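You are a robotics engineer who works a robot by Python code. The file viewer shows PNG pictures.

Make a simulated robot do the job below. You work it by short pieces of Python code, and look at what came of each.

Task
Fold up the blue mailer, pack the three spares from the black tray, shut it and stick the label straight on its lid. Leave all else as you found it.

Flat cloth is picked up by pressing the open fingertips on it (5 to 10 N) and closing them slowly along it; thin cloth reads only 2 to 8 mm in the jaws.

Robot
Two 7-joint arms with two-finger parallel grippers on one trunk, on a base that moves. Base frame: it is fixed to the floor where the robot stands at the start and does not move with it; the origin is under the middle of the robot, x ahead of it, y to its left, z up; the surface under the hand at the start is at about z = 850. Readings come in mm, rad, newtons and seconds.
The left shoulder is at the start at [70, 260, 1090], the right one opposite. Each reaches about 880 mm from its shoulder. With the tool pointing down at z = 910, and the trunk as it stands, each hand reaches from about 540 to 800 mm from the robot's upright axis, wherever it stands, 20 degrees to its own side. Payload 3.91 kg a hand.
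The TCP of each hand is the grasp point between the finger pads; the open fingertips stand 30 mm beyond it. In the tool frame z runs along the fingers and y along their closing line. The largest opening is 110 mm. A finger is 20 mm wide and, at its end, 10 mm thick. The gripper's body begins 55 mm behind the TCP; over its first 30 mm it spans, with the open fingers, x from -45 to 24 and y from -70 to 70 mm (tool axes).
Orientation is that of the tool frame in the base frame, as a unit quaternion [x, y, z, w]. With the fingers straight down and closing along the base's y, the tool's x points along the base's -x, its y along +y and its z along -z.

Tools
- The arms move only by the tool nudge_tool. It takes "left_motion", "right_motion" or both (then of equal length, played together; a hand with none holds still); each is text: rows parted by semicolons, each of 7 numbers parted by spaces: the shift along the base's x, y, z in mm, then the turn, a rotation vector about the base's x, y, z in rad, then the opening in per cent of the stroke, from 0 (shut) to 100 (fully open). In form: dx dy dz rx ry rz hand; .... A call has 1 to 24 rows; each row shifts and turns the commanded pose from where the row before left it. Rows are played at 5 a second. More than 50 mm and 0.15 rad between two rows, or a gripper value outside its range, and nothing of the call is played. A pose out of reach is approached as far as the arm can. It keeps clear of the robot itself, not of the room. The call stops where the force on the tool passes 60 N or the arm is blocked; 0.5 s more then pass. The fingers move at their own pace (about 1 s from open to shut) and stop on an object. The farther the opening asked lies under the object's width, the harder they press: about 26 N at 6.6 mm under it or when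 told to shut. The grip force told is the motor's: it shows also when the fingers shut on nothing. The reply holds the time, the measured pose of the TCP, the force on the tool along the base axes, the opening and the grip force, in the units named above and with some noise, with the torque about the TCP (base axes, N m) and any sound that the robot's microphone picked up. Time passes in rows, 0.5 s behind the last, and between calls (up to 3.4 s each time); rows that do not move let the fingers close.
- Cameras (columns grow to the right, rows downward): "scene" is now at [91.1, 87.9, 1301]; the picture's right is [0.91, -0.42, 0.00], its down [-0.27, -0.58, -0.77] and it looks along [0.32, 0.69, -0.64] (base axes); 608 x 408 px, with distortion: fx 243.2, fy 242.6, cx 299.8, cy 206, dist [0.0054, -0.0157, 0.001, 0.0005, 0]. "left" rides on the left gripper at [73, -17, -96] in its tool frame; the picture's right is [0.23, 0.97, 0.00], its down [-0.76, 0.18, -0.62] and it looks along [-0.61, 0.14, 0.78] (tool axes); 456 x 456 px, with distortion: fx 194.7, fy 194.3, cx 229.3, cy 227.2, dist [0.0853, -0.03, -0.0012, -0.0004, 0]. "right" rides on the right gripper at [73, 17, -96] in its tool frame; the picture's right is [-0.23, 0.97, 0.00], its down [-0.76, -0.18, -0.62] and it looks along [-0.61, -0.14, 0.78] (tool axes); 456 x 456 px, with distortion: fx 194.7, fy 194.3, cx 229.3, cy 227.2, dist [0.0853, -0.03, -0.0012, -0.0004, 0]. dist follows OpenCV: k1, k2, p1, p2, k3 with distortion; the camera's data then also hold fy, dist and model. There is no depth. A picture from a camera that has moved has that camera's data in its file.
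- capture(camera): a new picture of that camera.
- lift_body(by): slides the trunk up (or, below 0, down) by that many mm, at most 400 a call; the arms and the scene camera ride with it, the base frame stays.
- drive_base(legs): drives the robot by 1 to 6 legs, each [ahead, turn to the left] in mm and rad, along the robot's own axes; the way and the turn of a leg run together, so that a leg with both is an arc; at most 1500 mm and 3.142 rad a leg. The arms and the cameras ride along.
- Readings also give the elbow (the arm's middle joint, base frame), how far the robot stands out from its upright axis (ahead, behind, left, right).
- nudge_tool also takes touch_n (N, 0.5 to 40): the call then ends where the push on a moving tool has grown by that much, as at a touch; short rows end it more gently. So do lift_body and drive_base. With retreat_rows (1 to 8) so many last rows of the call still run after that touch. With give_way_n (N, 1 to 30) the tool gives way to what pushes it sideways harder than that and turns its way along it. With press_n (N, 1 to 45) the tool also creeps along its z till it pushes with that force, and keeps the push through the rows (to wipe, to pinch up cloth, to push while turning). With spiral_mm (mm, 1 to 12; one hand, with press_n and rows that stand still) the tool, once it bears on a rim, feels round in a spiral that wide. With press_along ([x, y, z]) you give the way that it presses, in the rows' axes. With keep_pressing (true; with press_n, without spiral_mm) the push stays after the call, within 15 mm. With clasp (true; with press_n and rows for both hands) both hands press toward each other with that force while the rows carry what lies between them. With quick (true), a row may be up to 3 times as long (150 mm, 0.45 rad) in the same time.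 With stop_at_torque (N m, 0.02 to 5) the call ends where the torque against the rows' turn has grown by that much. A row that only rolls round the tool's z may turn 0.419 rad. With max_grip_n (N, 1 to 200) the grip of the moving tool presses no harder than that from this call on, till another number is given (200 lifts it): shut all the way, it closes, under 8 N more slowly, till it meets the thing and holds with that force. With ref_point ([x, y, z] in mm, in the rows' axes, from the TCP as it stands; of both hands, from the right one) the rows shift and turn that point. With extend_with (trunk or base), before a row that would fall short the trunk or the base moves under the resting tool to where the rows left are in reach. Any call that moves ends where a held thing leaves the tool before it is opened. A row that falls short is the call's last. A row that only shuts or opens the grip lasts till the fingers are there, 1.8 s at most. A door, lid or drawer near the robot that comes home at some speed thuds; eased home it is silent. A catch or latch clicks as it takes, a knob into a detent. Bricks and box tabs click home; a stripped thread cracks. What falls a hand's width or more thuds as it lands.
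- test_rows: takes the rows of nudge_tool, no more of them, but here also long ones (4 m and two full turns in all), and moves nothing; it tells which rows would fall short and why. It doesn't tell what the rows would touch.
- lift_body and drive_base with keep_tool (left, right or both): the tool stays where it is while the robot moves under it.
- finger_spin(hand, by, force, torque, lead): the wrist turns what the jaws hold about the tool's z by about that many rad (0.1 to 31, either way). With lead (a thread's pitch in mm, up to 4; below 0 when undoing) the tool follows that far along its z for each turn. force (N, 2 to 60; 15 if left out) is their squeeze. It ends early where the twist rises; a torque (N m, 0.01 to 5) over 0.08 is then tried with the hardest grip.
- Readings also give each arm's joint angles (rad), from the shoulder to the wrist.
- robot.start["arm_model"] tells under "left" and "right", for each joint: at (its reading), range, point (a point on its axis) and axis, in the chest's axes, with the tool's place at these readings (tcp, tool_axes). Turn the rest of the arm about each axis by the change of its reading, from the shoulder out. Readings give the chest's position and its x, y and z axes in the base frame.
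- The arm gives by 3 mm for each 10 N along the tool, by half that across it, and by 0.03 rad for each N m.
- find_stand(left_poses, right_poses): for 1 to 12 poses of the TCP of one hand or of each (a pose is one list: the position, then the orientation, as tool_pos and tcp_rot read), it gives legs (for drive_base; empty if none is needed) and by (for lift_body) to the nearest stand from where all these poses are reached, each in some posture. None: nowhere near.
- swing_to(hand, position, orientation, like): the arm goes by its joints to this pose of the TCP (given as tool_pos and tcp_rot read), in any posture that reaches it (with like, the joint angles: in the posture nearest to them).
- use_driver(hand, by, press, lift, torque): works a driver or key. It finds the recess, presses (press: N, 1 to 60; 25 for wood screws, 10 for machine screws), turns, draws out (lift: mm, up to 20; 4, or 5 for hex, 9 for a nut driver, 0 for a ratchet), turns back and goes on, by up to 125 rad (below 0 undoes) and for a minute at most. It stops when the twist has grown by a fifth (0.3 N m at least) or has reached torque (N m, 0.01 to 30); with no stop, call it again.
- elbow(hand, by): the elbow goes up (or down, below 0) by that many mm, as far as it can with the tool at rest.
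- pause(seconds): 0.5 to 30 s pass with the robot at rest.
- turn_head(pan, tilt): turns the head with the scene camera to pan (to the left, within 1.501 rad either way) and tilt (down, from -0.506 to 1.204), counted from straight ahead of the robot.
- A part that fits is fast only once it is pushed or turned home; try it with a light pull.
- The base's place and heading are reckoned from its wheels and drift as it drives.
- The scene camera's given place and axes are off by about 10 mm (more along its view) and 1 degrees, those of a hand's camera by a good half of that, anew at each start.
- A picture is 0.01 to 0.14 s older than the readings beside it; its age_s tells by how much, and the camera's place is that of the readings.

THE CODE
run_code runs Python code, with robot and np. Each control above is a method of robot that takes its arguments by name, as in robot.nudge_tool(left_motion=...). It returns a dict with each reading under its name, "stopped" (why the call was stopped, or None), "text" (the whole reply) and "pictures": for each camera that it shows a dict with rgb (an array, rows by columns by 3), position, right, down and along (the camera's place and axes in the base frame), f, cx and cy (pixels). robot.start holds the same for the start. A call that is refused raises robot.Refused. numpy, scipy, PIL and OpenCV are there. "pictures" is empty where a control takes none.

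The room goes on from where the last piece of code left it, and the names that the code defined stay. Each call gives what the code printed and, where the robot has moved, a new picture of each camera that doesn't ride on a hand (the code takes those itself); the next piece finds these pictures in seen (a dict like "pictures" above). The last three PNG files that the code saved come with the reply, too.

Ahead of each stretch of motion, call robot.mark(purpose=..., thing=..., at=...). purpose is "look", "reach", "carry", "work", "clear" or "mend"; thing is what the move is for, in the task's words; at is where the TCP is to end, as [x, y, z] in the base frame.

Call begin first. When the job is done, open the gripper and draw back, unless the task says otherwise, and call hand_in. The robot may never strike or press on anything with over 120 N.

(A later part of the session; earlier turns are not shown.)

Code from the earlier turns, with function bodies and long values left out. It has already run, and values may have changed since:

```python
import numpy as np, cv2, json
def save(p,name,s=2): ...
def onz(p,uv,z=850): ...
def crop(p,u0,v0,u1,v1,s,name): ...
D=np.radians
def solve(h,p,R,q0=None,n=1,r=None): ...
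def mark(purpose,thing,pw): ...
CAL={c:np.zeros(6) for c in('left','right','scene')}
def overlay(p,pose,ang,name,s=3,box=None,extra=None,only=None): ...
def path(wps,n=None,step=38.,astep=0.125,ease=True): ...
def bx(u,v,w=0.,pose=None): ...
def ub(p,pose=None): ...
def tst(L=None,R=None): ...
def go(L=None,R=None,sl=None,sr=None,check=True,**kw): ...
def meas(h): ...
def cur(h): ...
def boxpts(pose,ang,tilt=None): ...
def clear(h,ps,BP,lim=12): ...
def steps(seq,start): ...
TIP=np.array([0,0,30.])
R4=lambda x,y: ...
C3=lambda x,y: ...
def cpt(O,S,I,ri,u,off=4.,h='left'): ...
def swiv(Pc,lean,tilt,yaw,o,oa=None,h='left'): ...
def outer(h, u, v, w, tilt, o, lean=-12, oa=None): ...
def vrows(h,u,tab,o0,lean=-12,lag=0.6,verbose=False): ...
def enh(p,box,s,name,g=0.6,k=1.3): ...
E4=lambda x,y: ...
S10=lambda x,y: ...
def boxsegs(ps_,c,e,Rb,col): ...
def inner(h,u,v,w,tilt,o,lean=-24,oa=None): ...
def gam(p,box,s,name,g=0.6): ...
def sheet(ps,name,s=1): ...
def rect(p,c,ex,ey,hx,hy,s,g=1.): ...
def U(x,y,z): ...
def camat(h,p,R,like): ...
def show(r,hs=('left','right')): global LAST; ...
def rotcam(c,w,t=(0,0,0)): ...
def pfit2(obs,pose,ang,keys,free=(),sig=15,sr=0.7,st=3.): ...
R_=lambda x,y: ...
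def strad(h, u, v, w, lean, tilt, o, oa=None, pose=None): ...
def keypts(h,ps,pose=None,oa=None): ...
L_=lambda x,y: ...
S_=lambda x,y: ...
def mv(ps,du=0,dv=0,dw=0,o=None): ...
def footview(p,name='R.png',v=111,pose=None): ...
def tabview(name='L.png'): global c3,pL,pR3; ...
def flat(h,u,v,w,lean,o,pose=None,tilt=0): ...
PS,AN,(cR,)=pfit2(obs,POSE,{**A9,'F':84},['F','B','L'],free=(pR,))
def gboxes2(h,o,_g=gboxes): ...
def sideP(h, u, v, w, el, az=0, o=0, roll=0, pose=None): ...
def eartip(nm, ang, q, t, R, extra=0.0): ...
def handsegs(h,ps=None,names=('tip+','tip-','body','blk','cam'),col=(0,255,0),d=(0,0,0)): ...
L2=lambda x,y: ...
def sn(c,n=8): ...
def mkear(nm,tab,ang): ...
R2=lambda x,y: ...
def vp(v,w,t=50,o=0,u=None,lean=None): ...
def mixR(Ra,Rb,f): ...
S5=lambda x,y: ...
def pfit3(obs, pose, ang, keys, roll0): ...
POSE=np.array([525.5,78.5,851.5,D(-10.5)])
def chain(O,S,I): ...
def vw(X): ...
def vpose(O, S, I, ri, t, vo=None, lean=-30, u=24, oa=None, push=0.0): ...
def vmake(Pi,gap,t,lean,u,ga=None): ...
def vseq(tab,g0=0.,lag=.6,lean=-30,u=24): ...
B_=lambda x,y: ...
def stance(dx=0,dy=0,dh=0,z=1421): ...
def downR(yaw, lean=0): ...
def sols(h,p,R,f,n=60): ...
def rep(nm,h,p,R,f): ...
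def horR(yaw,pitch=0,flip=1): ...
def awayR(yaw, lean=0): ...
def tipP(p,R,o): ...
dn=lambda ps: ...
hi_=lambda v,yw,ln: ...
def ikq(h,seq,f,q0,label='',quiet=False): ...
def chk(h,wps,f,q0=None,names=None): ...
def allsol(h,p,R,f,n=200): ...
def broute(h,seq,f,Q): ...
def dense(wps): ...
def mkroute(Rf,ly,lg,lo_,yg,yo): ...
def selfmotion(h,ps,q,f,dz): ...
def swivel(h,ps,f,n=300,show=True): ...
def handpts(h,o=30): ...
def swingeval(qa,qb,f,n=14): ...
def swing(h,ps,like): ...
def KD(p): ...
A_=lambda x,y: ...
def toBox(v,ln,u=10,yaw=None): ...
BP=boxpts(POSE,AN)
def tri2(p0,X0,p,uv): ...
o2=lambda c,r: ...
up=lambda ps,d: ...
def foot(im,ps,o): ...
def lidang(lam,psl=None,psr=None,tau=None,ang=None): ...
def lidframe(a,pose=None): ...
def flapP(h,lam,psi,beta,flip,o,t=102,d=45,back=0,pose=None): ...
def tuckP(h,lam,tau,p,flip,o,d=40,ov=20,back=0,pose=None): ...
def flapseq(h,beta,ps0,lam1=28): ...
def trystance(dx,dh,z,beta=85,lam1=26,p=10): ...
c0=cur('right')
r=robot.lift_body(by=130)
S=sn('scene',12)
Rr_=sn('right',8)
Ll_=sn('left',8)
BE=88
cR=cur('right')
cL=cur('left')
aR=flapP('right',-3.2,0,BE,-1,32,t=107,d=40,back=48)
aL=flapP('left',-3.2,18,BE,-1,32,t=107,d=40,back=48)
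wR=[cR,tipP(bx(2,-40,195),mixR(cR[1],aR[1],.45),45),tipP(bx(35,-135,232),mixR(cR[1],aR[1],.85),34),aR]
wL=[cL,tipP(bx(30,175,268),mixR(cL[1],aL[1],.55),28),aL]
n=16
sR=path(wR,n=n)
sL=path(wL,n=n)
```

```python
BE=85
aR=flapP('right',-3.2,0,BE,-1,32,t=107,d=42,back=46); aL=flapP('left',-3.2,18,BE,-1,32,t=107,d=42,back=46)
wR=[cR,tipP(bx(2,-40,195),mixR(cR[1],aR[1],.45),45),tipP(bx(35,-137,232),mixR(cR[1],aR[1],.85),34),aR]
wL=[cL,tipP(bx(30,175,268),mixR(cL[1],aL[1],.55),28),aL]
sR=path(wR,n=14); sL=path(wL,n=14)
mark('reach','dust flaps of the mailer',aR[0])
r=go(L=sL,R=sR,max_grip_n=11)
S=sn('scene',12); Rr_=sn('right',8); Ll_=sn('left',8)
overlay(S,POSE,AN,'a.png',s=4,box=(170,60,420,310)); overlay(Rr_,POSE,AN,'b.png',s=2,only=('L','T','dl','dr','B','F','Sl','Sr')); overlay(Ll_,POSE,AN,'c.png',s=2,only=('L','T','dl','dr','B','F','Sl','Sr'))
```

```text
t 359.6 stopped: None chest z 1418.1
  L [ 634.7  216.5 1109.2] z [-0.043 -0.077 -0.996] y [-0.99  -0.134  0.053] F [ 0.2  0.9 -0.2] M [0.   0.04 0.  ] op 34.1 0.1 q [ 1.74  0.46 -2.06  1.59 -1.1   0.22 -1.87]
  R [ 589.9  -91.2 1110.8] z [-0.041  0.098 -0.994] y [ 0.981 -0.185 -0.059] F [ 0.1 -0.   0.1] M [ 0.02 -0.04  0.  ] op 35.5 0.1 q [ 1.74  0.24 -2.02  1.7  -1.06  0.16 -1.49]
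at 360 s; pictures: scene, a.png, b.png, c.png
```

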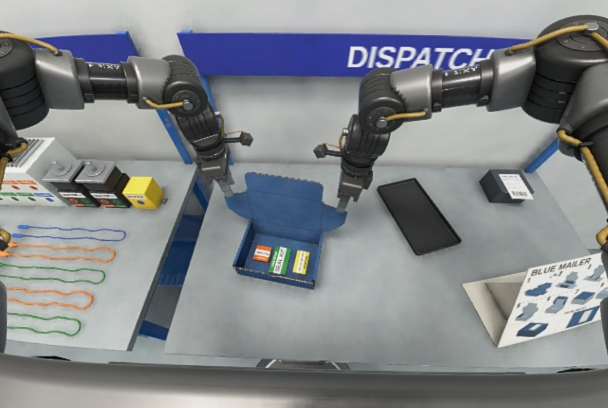

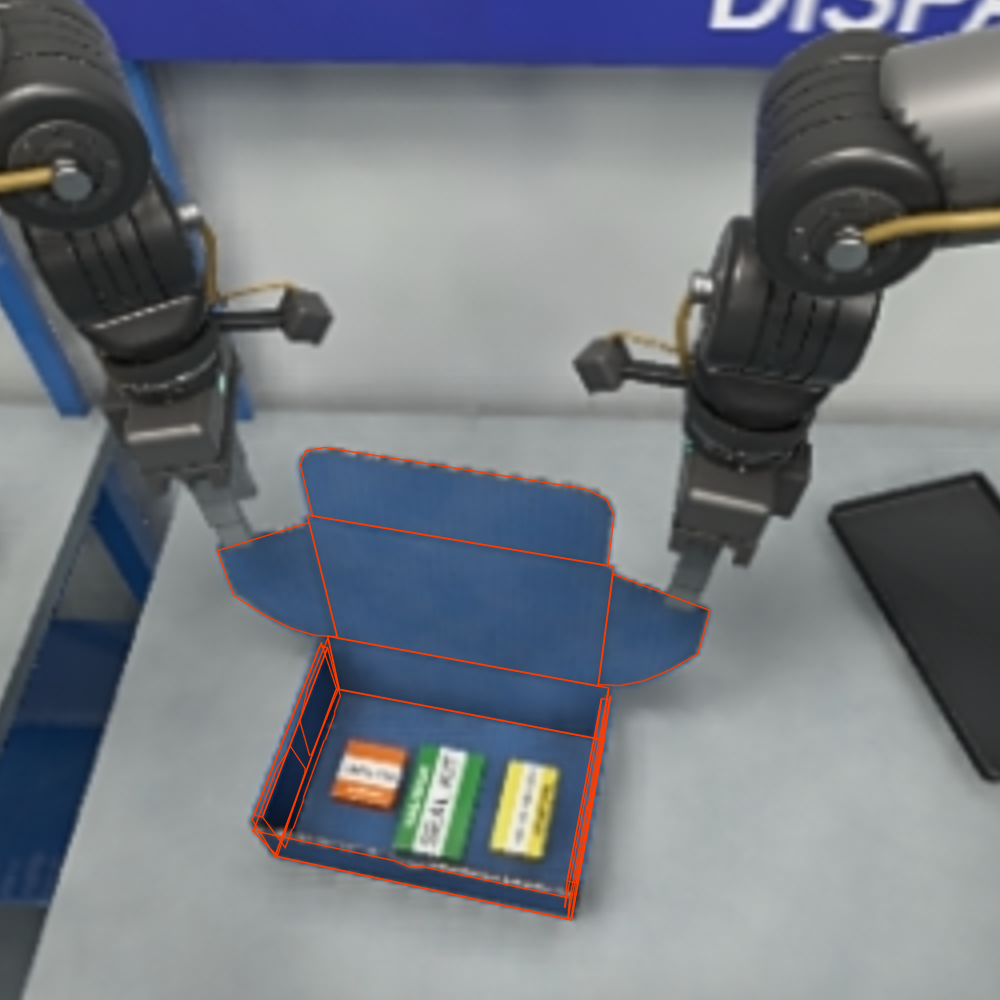

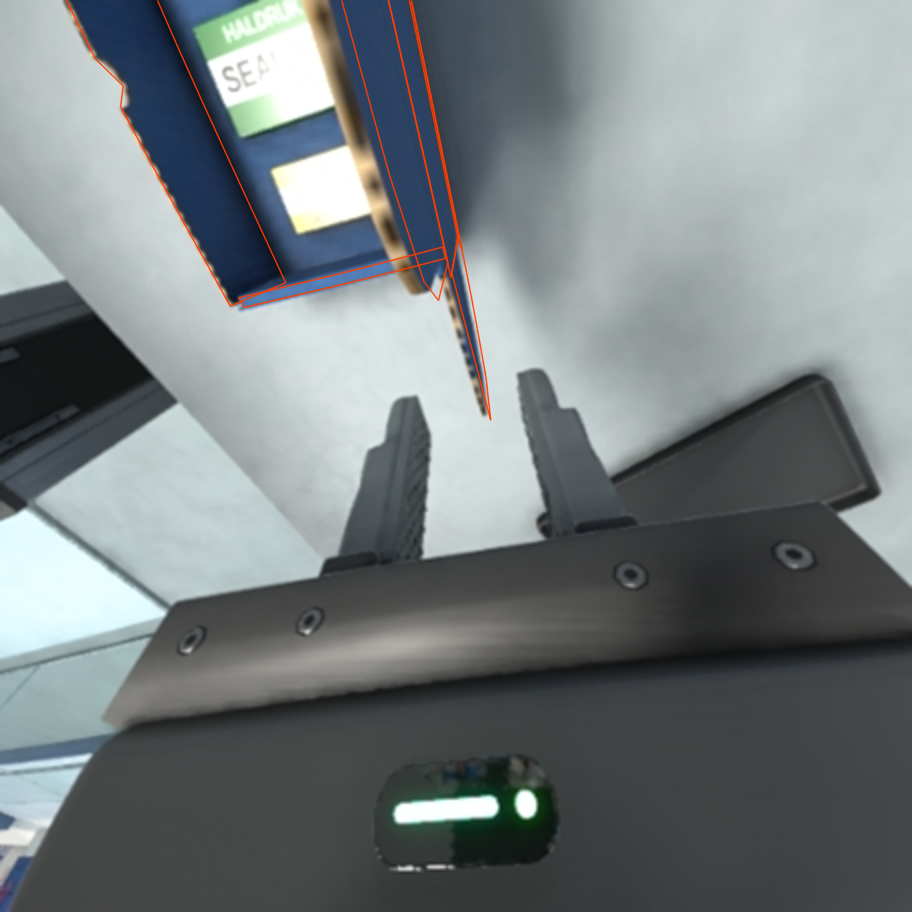

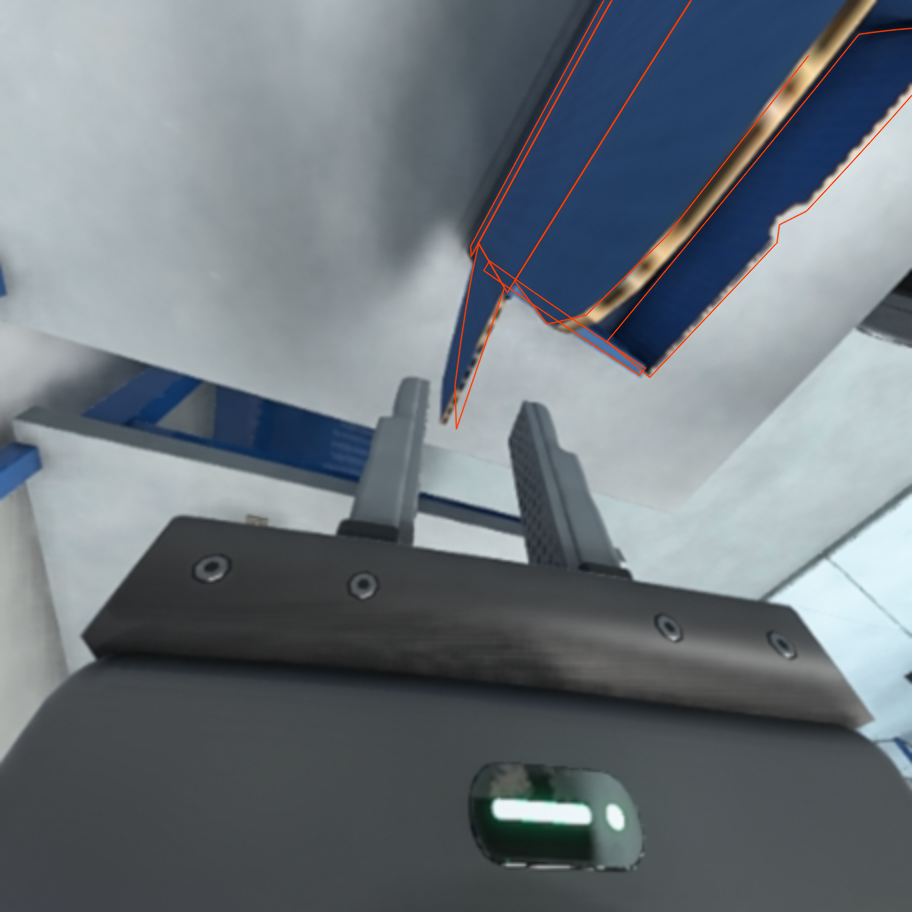

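```python
overlay(Rr_,POSE,AN,'b.png',s=6,only=('L','T','dl','dr','B','F','Sl','Sr'),box=(100,100,300,250),extra=handsegs('right',names=('tip+','tip-')))
overlay(Ll_,POSE,AN,'c.png',s=6,only=('L','T','dl','dr','B','F','Sl','Sr'),box=(170,100,350,250),extra=handsegs('left',names=('tip+','tip-')))
print(CAL)
```

```text
{'left': array([-6.192, -5.29 , -2.676, -0.21 , -0.289,  0.282]), 'right': array([-7.6  , -1.835, -1.778, -0.095, -0.461, -0.375]), 'scene': array([-1.119,  0.299,  3.114,  0.62 , -0.628, -1.291])}
at 360 s; pictures: b.png, c.png
```

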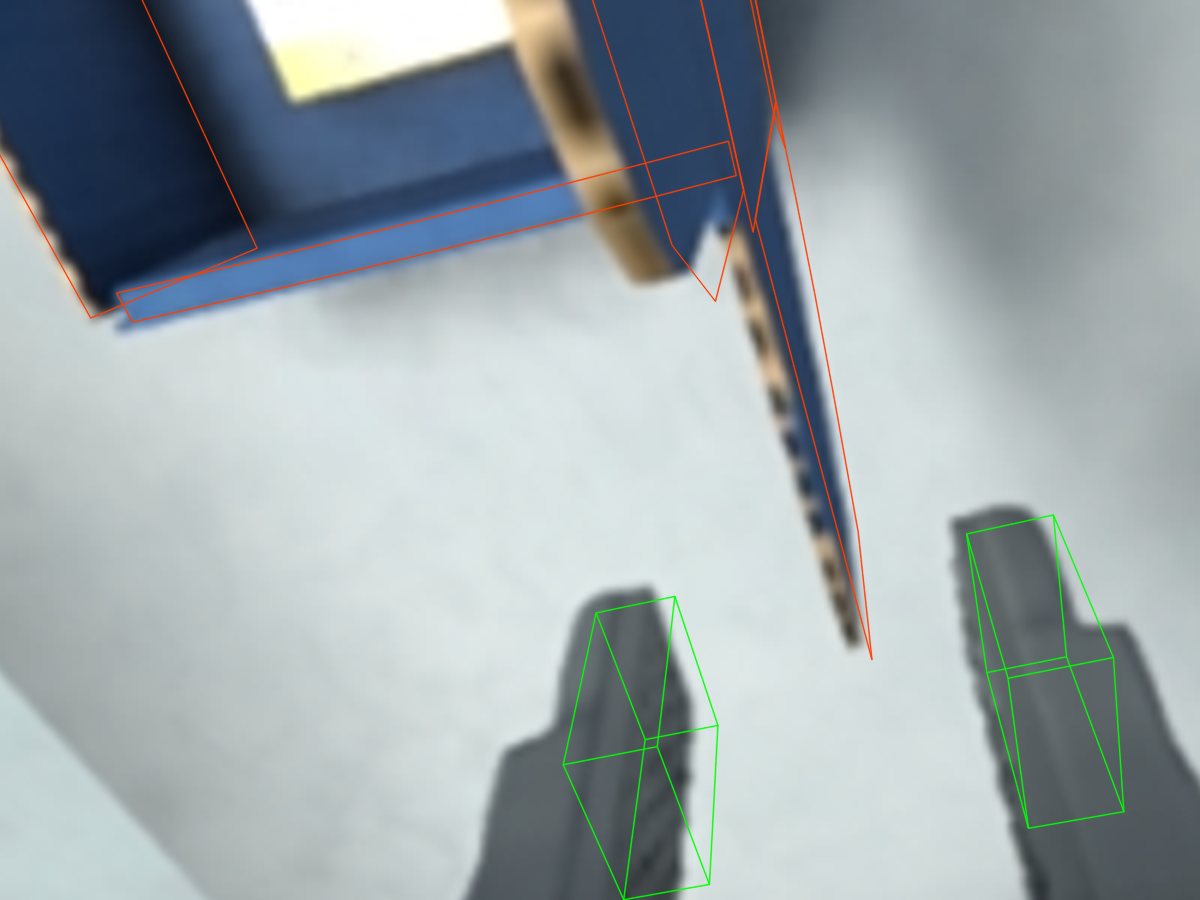

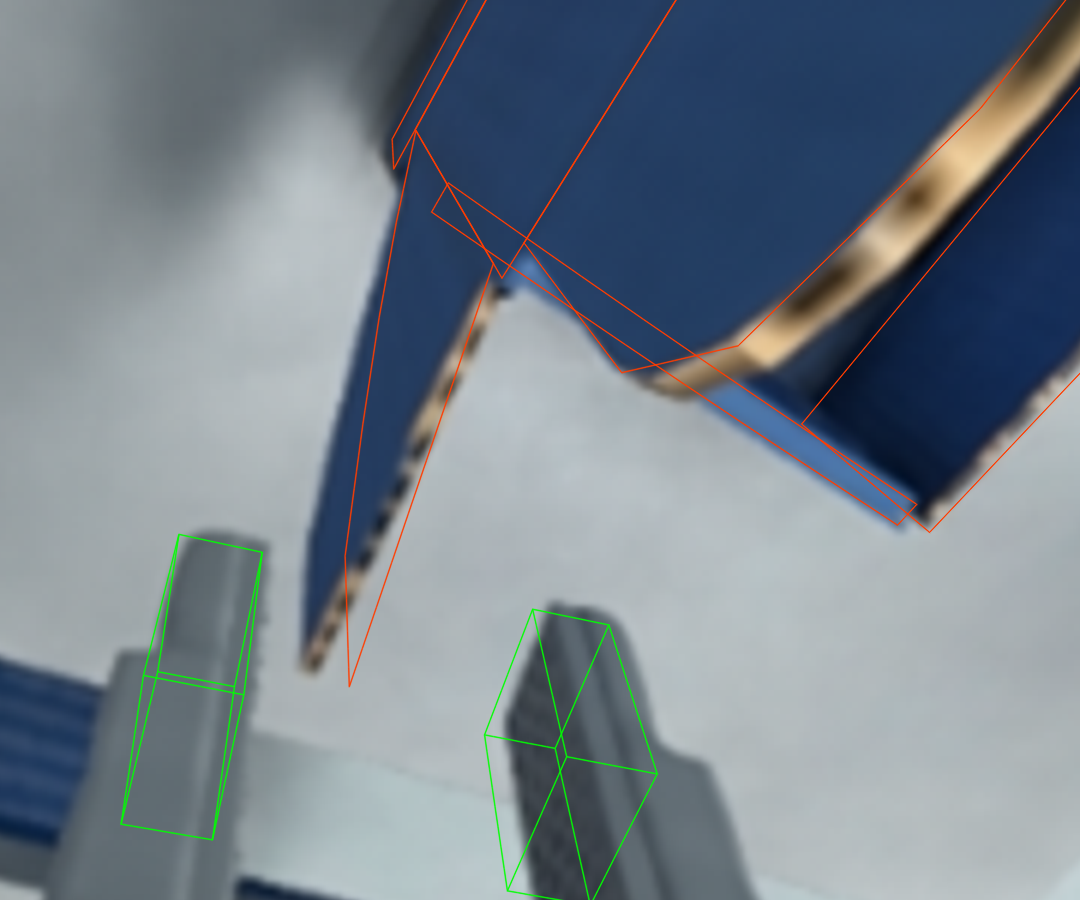

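```python
POSEL=POSE.copy(); POSEL[:3]=bx(0,3.7,0)
AN['dl']=11; AN['dr']=0
PS={'left':POSEL,'right':POSE}
def fP(h,lam,psi,o,back=0): return flapP(h,lam,psi,BE,-1,o,t=107,d=42,back=back,pose=PS[h])
lam0=-2.8
gR=fP('right',lam0,0,25); gL=fP('left',lam0,11,25)
sR=path([cur('right'),fP('right',lam0,0,30,back=24),gR],n=5); sL=path([cur('left'),fP('left',lam0,11,30,back=24),gL],n=5)
sR+=[(gR[0],gR[1],0)]*4; sL+=[(gL[0],gL[1],0)]*4
mark('reach','dust flaps of the mailer',gR[0])
r=go(L=sL,R=sR,max_grip_n=11)
Rr_=sn('right',8); Ll_=sn('left',8)
overlay(Rr_,POSE,AN,'b.png',s=2,only=('L','T','dl','dr','B','F','Sl','Sr')); overlay(Ll_,POSEL,AN,'c.png',s=2,only=('L','T','dl','dr','B','F','Sl','Sr'))
```

```text
t 363.0 stopped: None chest z 1418.1
  L [ 634.5  218.  1065.8] z [-0.05  -0.081 -0.995] y [-0.999 -0.006  0.051] F [-1.1 -3.2  0.4] M [-0.09  0.04  0.  ] op 2.4 9.2 q [ 1.67  0.43 -2.1   1.53 -1.03  0.19 -2.03]
  R [ 588.9  -87.2 1063.8] z [-0.037  0.09  -0.995] y [ 0.983 -0.177 -0.052] F [-0.8  1.8  0.7] M [-0.01  0.03  0.03] op 2.5 13.2 q [ 1.65  0.21 -2.05  1.64 -1.02  0.09 -1.53]
at 363 s; pictures: scene, b.png, c.png
```

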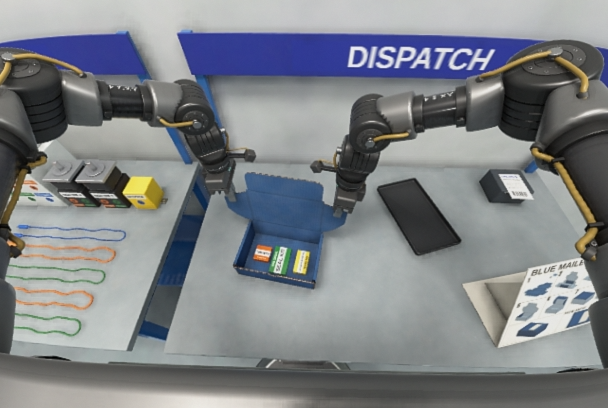

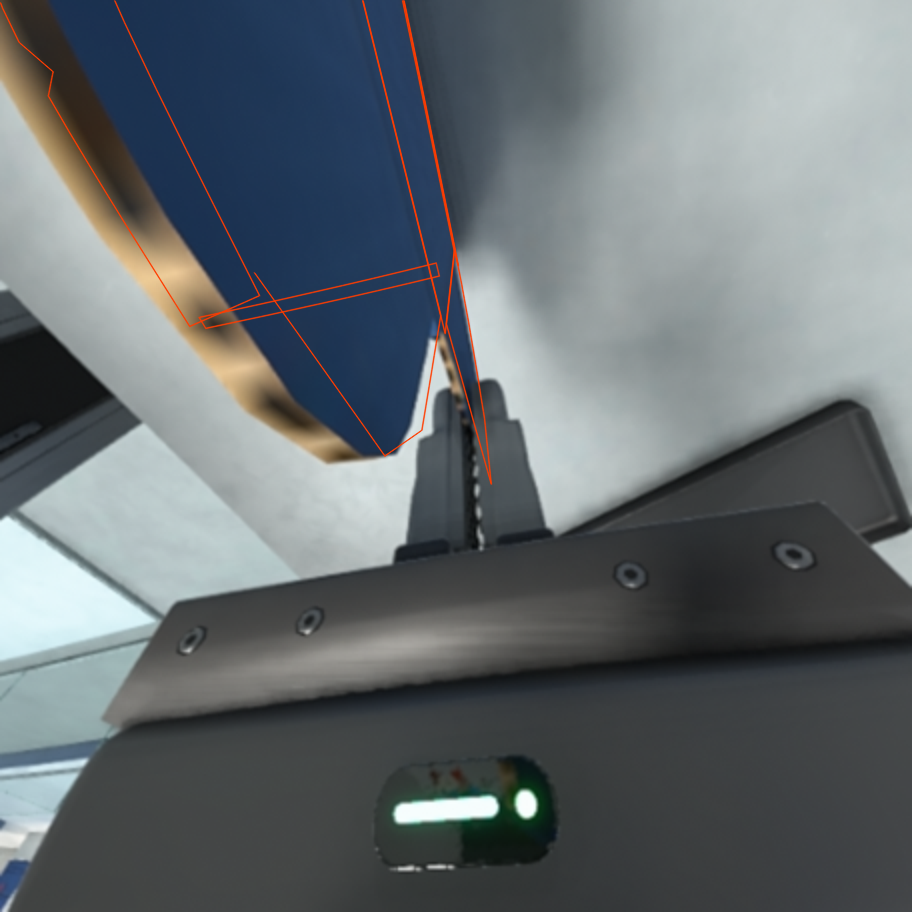

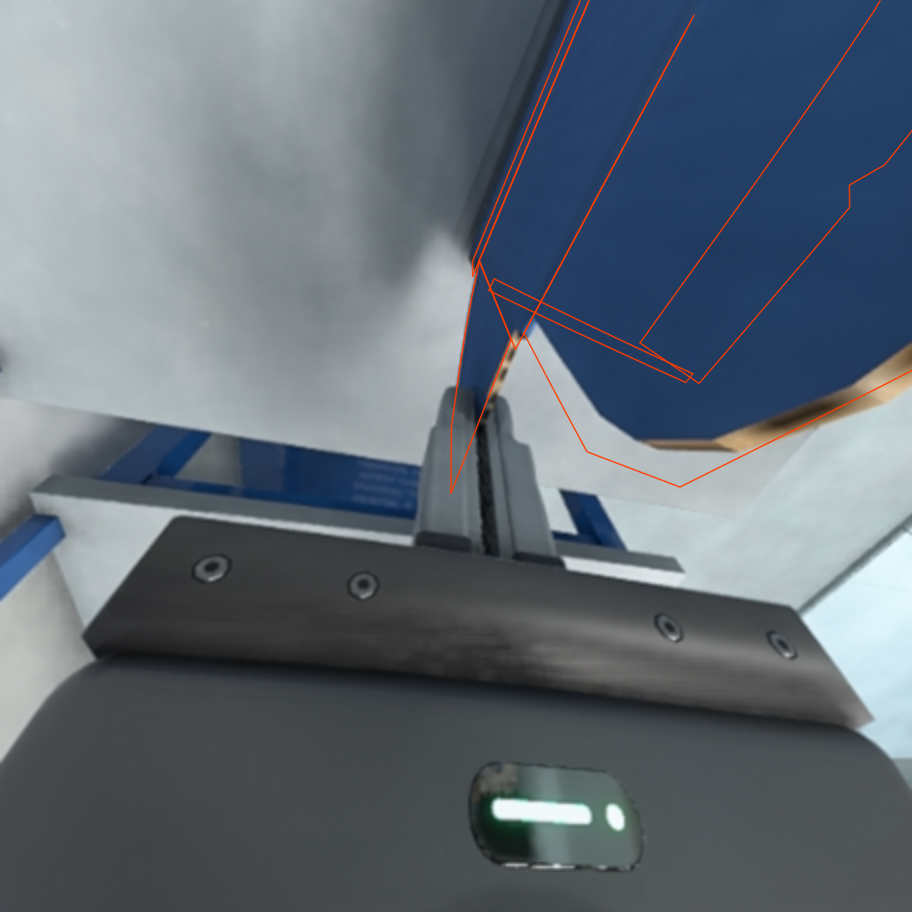

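```python
crop(Rr_,190,140,260,210,12,'b.png'); crop(Ll_,215,140,285,210,12,'c.png')
for h,p,uv in (('right',Rr_,R2(439,336)),('left',Ll_,R2(518,333))):
    T,R,o=meas(h)
    for w in (215,218,221):
        X=onz(p,uv,851.5+w)[0]; print(h,w,ub(X).round(1),((X-T)@R).round(1))
    print(' tip',ub(T+R@TIP).round(1))
```

```text
right 215 [  89.8 -111.4  215. ] [41.5 -2.6  0.8]
right 218 [  90.4 -110.6  218. ] [42.6 -2.2 -2.1]
right 221 [  90.9 -109.7  221. ] [43.7 -1.8 -5.1]
 tip [  91.  -150.4  182.4]
left 215 [ 90.8 110.3 215. ] [46.  -0.3  3. ]
left 218 [ 91.8 109.7 218. ] [47. -1.  0.]
left 221 [ 92.8 109.2 221. ] [48.  -1.7 -3. ]
 tip [ 80.7 152.8 184.4]
at 363 s; pictures: b.png, c.png
```

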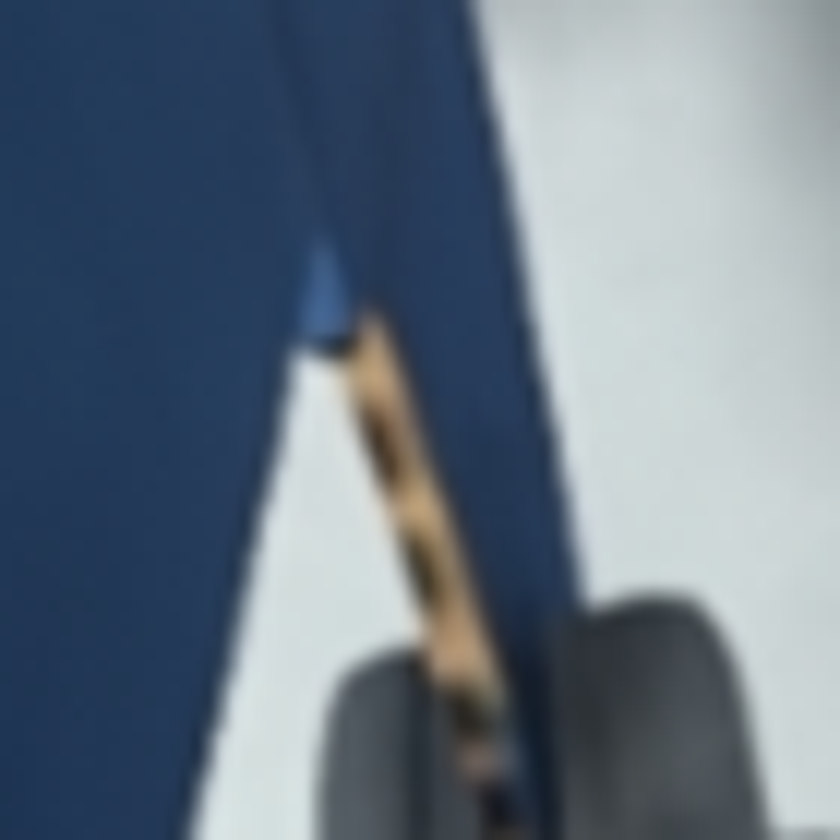

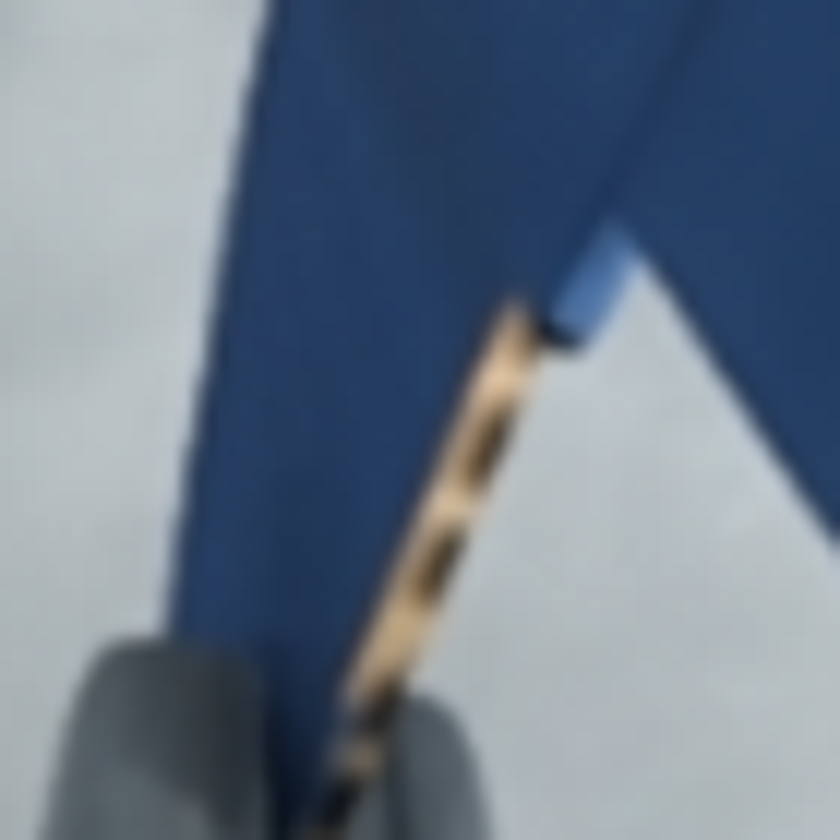

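```python
POSE[:3]=bx(0,-2.3,0); POSEL=POSE.copy(); POSEL[:3]=bx(0,3.9,0); PS={'left':POSEL,'right':POSE}
def Ff(h,lam,psi):
    s=1 if h=='left' else -1; H,er_,ev_,en_=lidframe(lidang(lam),PS[h])
    ed=s*np.cos(D(psi))*ev_+np.sin(D(psi))*en_
    return H+s*108*ev_,np.c_[er_,ed,np.cross(er_,ed)]
GF={}
for h,p0 in (('left',11),('right',0)):
    O,A=Ff(h,-2.6,p0); T,R,o=meas(h); GF[h]=(A.T@(T-O),A.T@R); print(h,GF[h][0].round(1),GF[h][1].round(3).tolist())
def held(h,lam,psi,o=0,back=0):
    O,A=Ff(h,lam,psi); R=A@GF[h][1]; return (O+A@GF[h][0]-back*R[:,2],R,o)
n=13; v=np.ones(n); v[0]=.5; v[-1]=.45; v[-2]=.85; f_=np.cumsum(v)/v.sum()
lam=-2.6-5.4*np.clip(f_*3,0,1)
sL=[held('left',l,11+82*f) for l,f in zip(lam,f_)]; sR=[held('right',l,93*f) for l,f in zip(lam,f_)]
print(steps(sL,cur('left')),steps(sR,cur('right')))
mark('work','dust flaps of the mailer',sR[-1][0])
r=go(L=sL,R=sR)
AN=lidang(-8,93,93,0)
S=sn('scene',12); Rr_=sn('right',8); Ll_=sn('left',8)
ON=('L','T','dl','dr','B','F','Sl','Sr')
overlay(S,POSE,AN,'a.png',s=6,box=(210,150,370,300),only=ON); overlay(Rr_,POSE,AN,'b.png',s=2,only=ON); overlay(Ll_,POSEL,AN,'c.png',s=2,only=ON)
```

```text
left [137.9  46.8   0.4] [[0.089, 0.006, -0.996], [-0.996, 0.003, -0.089], [0.002, 1.0, 0.006]]
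right [136.4  42.6   1.5] [[0.082, -0.007, -0.997], [-0.997, -0.005, -0.082], [-0.005, 1.0, -0.007]]
(np.float64(5.677093669367007), 0.12362699845743651) (np.float64(5.853731785293195), 0.13962372392166233)
t 366.0 stopped: None chest z 1417.7
  L [ 601.3  173.5 1070.4] z [-0.049  0.01  -0.999] y [-0.137 -0.991 -0.003] F [ 0.3 -0.4 -0.8] M [ 0.02 -0.16 -0.06] op 2.4 10.2 q [ 1.61  0.36 -1.94  1.63 -1.23  0.06 -0.45]
  R [ 566.   -38.8 1069.4] z [-0.057  0.006 -0.998] y [-0.23  -0.973  0.007] F [ 0.3 -1.  -0.9] M [0.04 0.1  0.05] op 2.5 13.7 q [ 1.58  0.08 -1.9   1.58 -1.24  0.06  0.17]
at 366 s; pictures: scene, a.png, b.png, c.png
```

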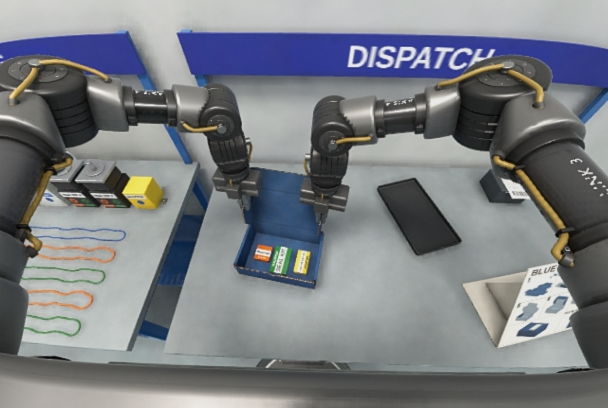

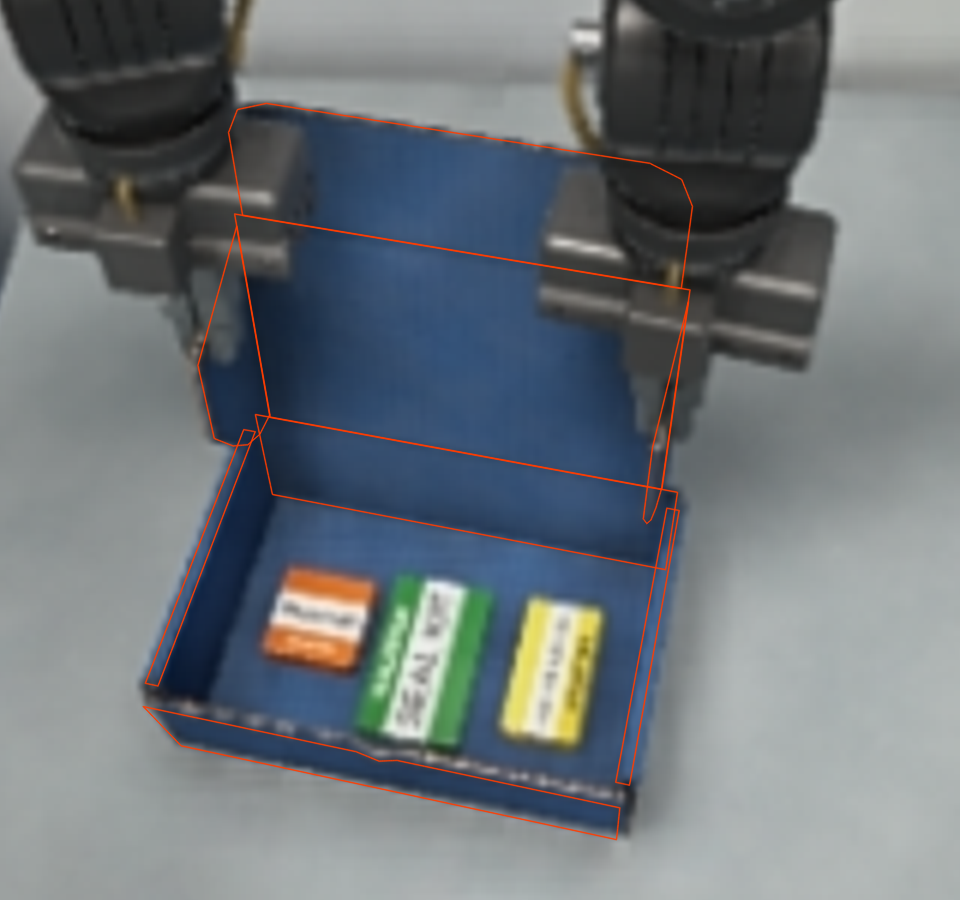

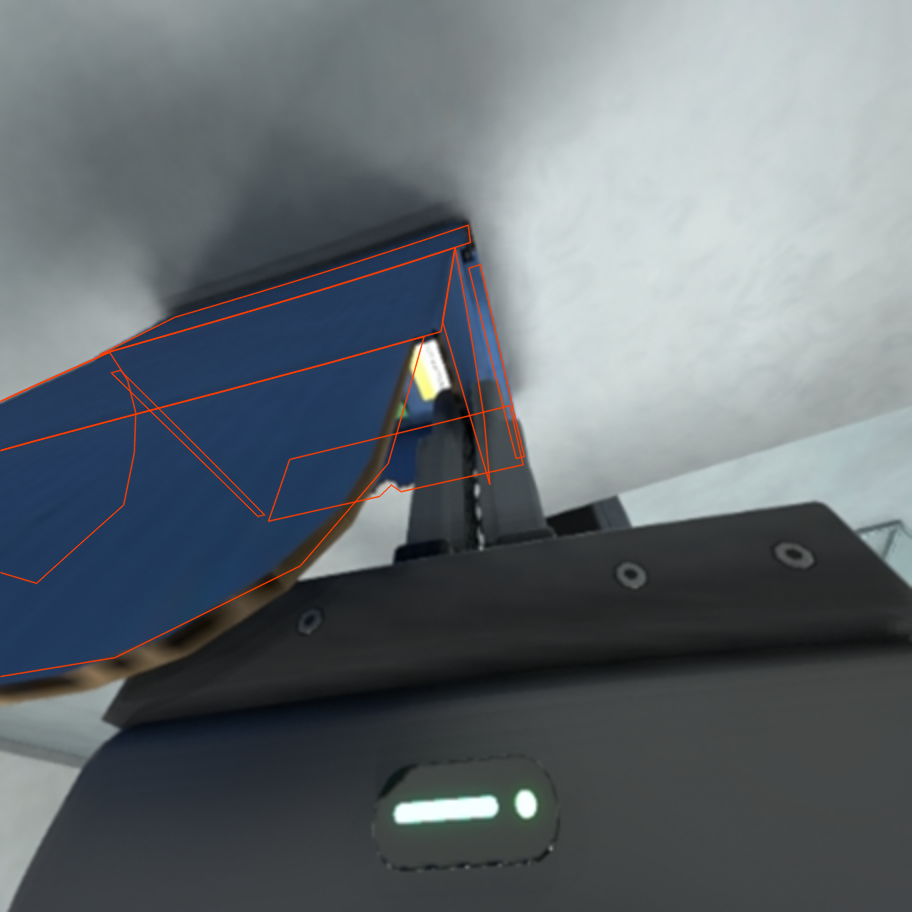

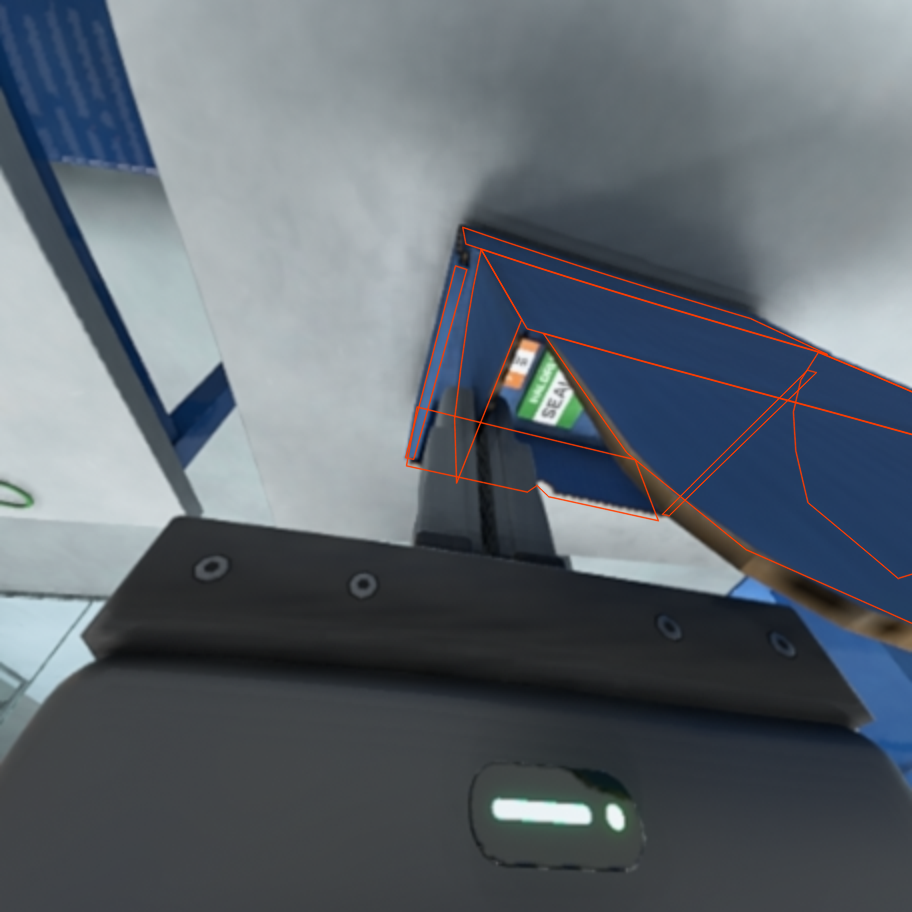

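```python
lam1=28
n=8; v=np.ones(n); v[0]=.5; v[-1]=.45; v[-2]=.85; f_=np.cumsum(v)/v.sum()
sL=[held('left',-8+(lam1+8)*f,93-1.5*f) for f in f_]; sR=[held('right',-8+(lam1+8)*f,93-1.5*f) for f in f_]
print(steps(sL,cur('left')),steps(sR,cur('right')))
qR,_=ikq('right',sR,LAST,LAST['right_joint angles'],'R'); qL,_=ikq('left',sL,LAST,LAST['left_joint angles'],'L')
t=tst(L=sL,R=sR); print(t)
if 'every row' in t:
    mark('work','lid of the mailer',sR[-1][0])
    r=go(L=sL,R=sR)
    AN=lidang(lam1,91.5,91.5,0)
    S=sn('scene',12); Rr_=sn('right',8); Ll_=sn('left',8)
    overlay(S,POSE,AN,'a.png',s=6,box=(210,150,370,300),only=ON); overlay(Rr_,POSE,AN,'b.png',s=2,only=ON); overlay(Ll_,POSEL,AN,'c.png',s=2,only=ON)
```

```text
(np.float64(13.464038166096854), 0.0924799002676078) (np.float64(13.204134882461021), 0.0924799002676078)
  R        q [ 1.57 -0.34 -2.26  1.98 -1.44 -0.6   1.09] err 0.0 margin 0.03(j5) dq 0.16 stand 405 elbow [ 498. -109. 1396.]
  L        q [ 1.41  0.54 -2.06  2.23 -1.05 -1.02 -0.19] err 0.0 margin 0.25(j5) dq 0.17  elbow [ 481.  431. 1348.]
every row is in reach
t 368.1 stopped: None chest z 1419.3
  L [ 523.5  189.4 1030.2] z [ 0.544 -0.103 -0.832] y [-0.163 -0.987  0.016] F [-0.7  0.4  3.6] M [ 0.04 -0.22 -0.09] op 2.5 9.6 q [ 1.41  0.53 -2.07  2.23 -1.05 -1.03 -0.18]
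  R [ 487.1  -26.3 1028.6] z [ 0.537 -0.092 -0.839] y [-0.191 -0.981 -0.015] F [0.1 1.8 3.2] M [-0.19 -0.13  0.11] op 2.5 13.1 q [ 1.59 -0.37 -2.3   1.99 -1.39 -0.6   1.1 ]
at 368 s; pictures: scene, a.png, b.png, c.png
```

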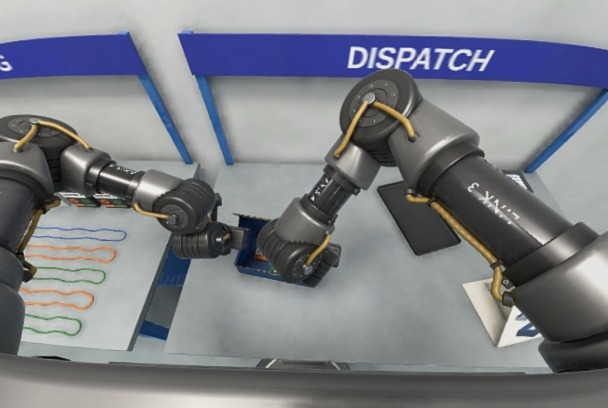

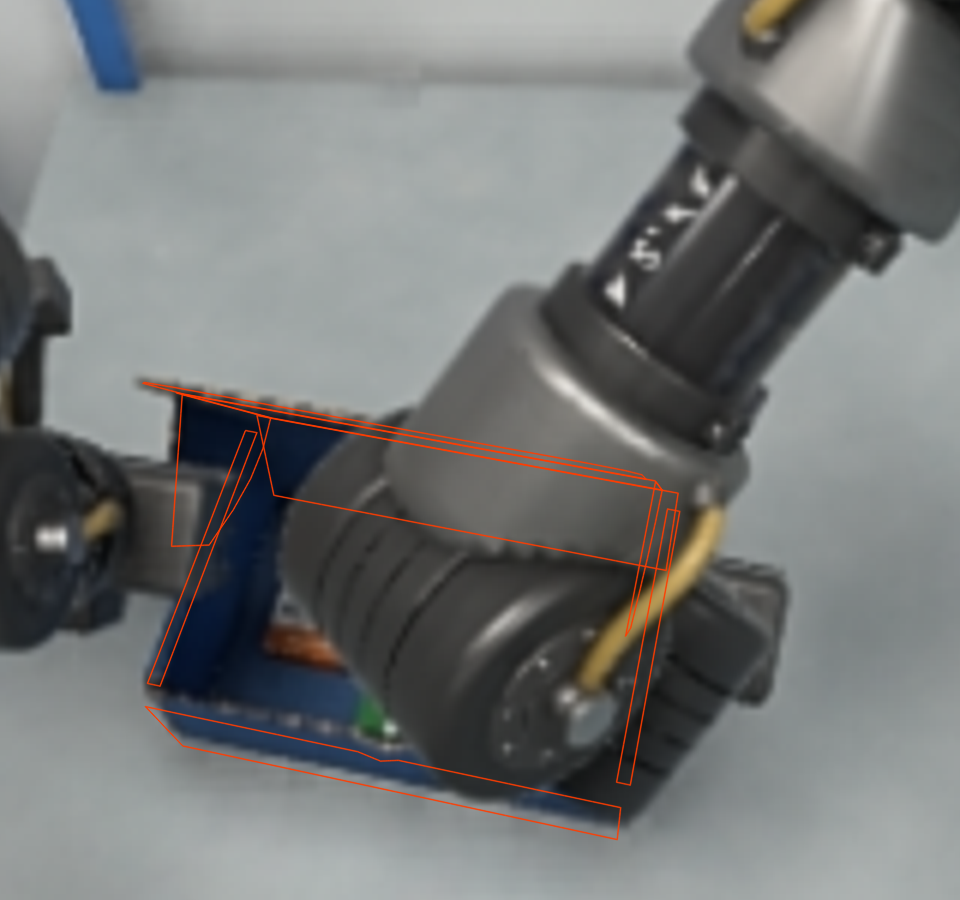

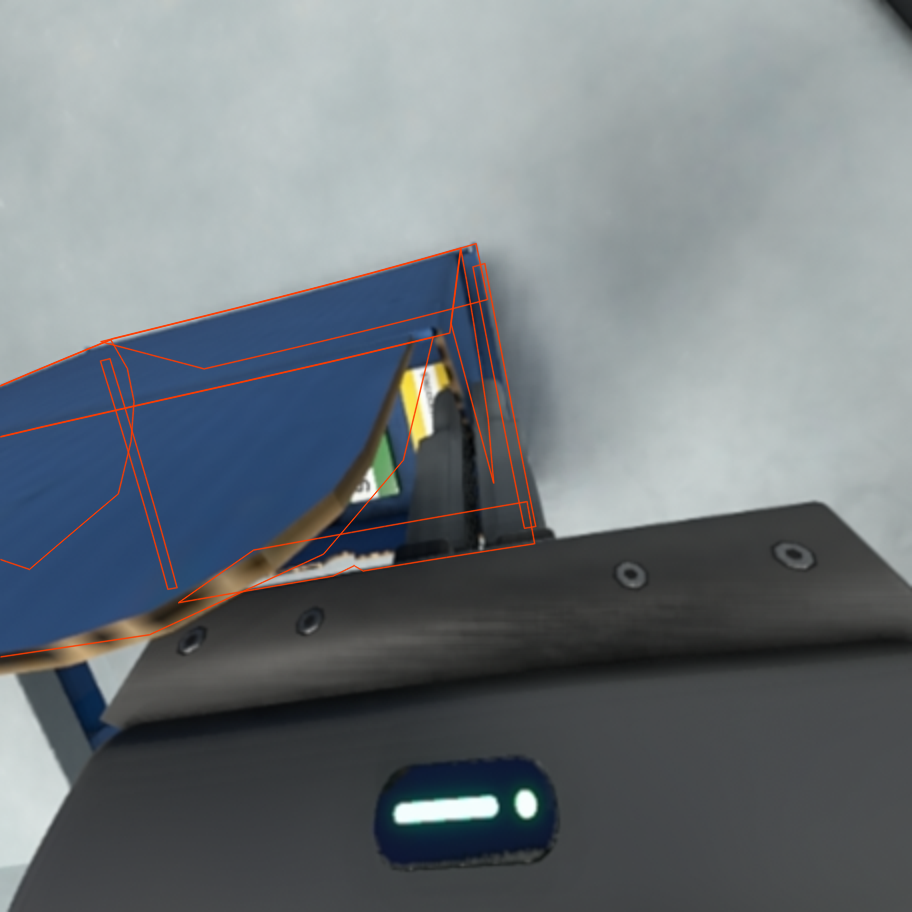

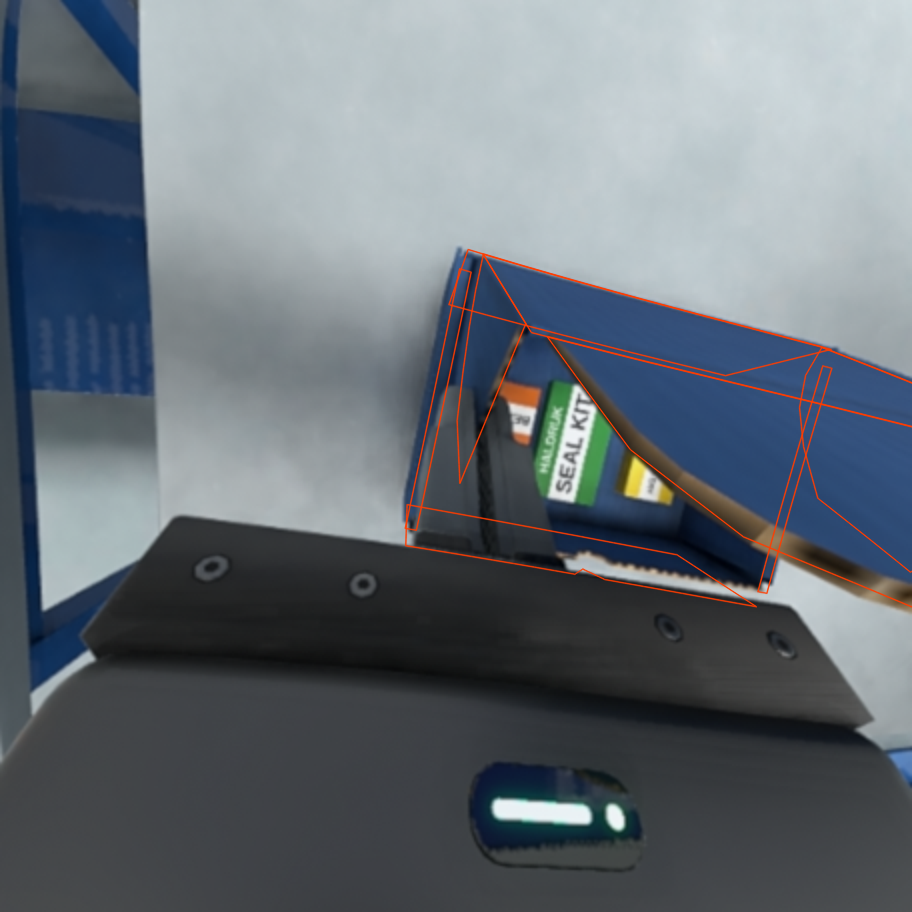

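```python
Rr_=sn('right',16); Ll_=sn('left',16); S=sn('scene',16)
gam(Rr_,(200,110,280,210),10,'b.png',0.8); gam(Ll_,(195,110,275,210),10,'c.png',0.8); gam(S,(225,200,285,285),11,'a.png',0.6)
```

```text
at 368 s; pictures: b.png, c.png, a.png
```

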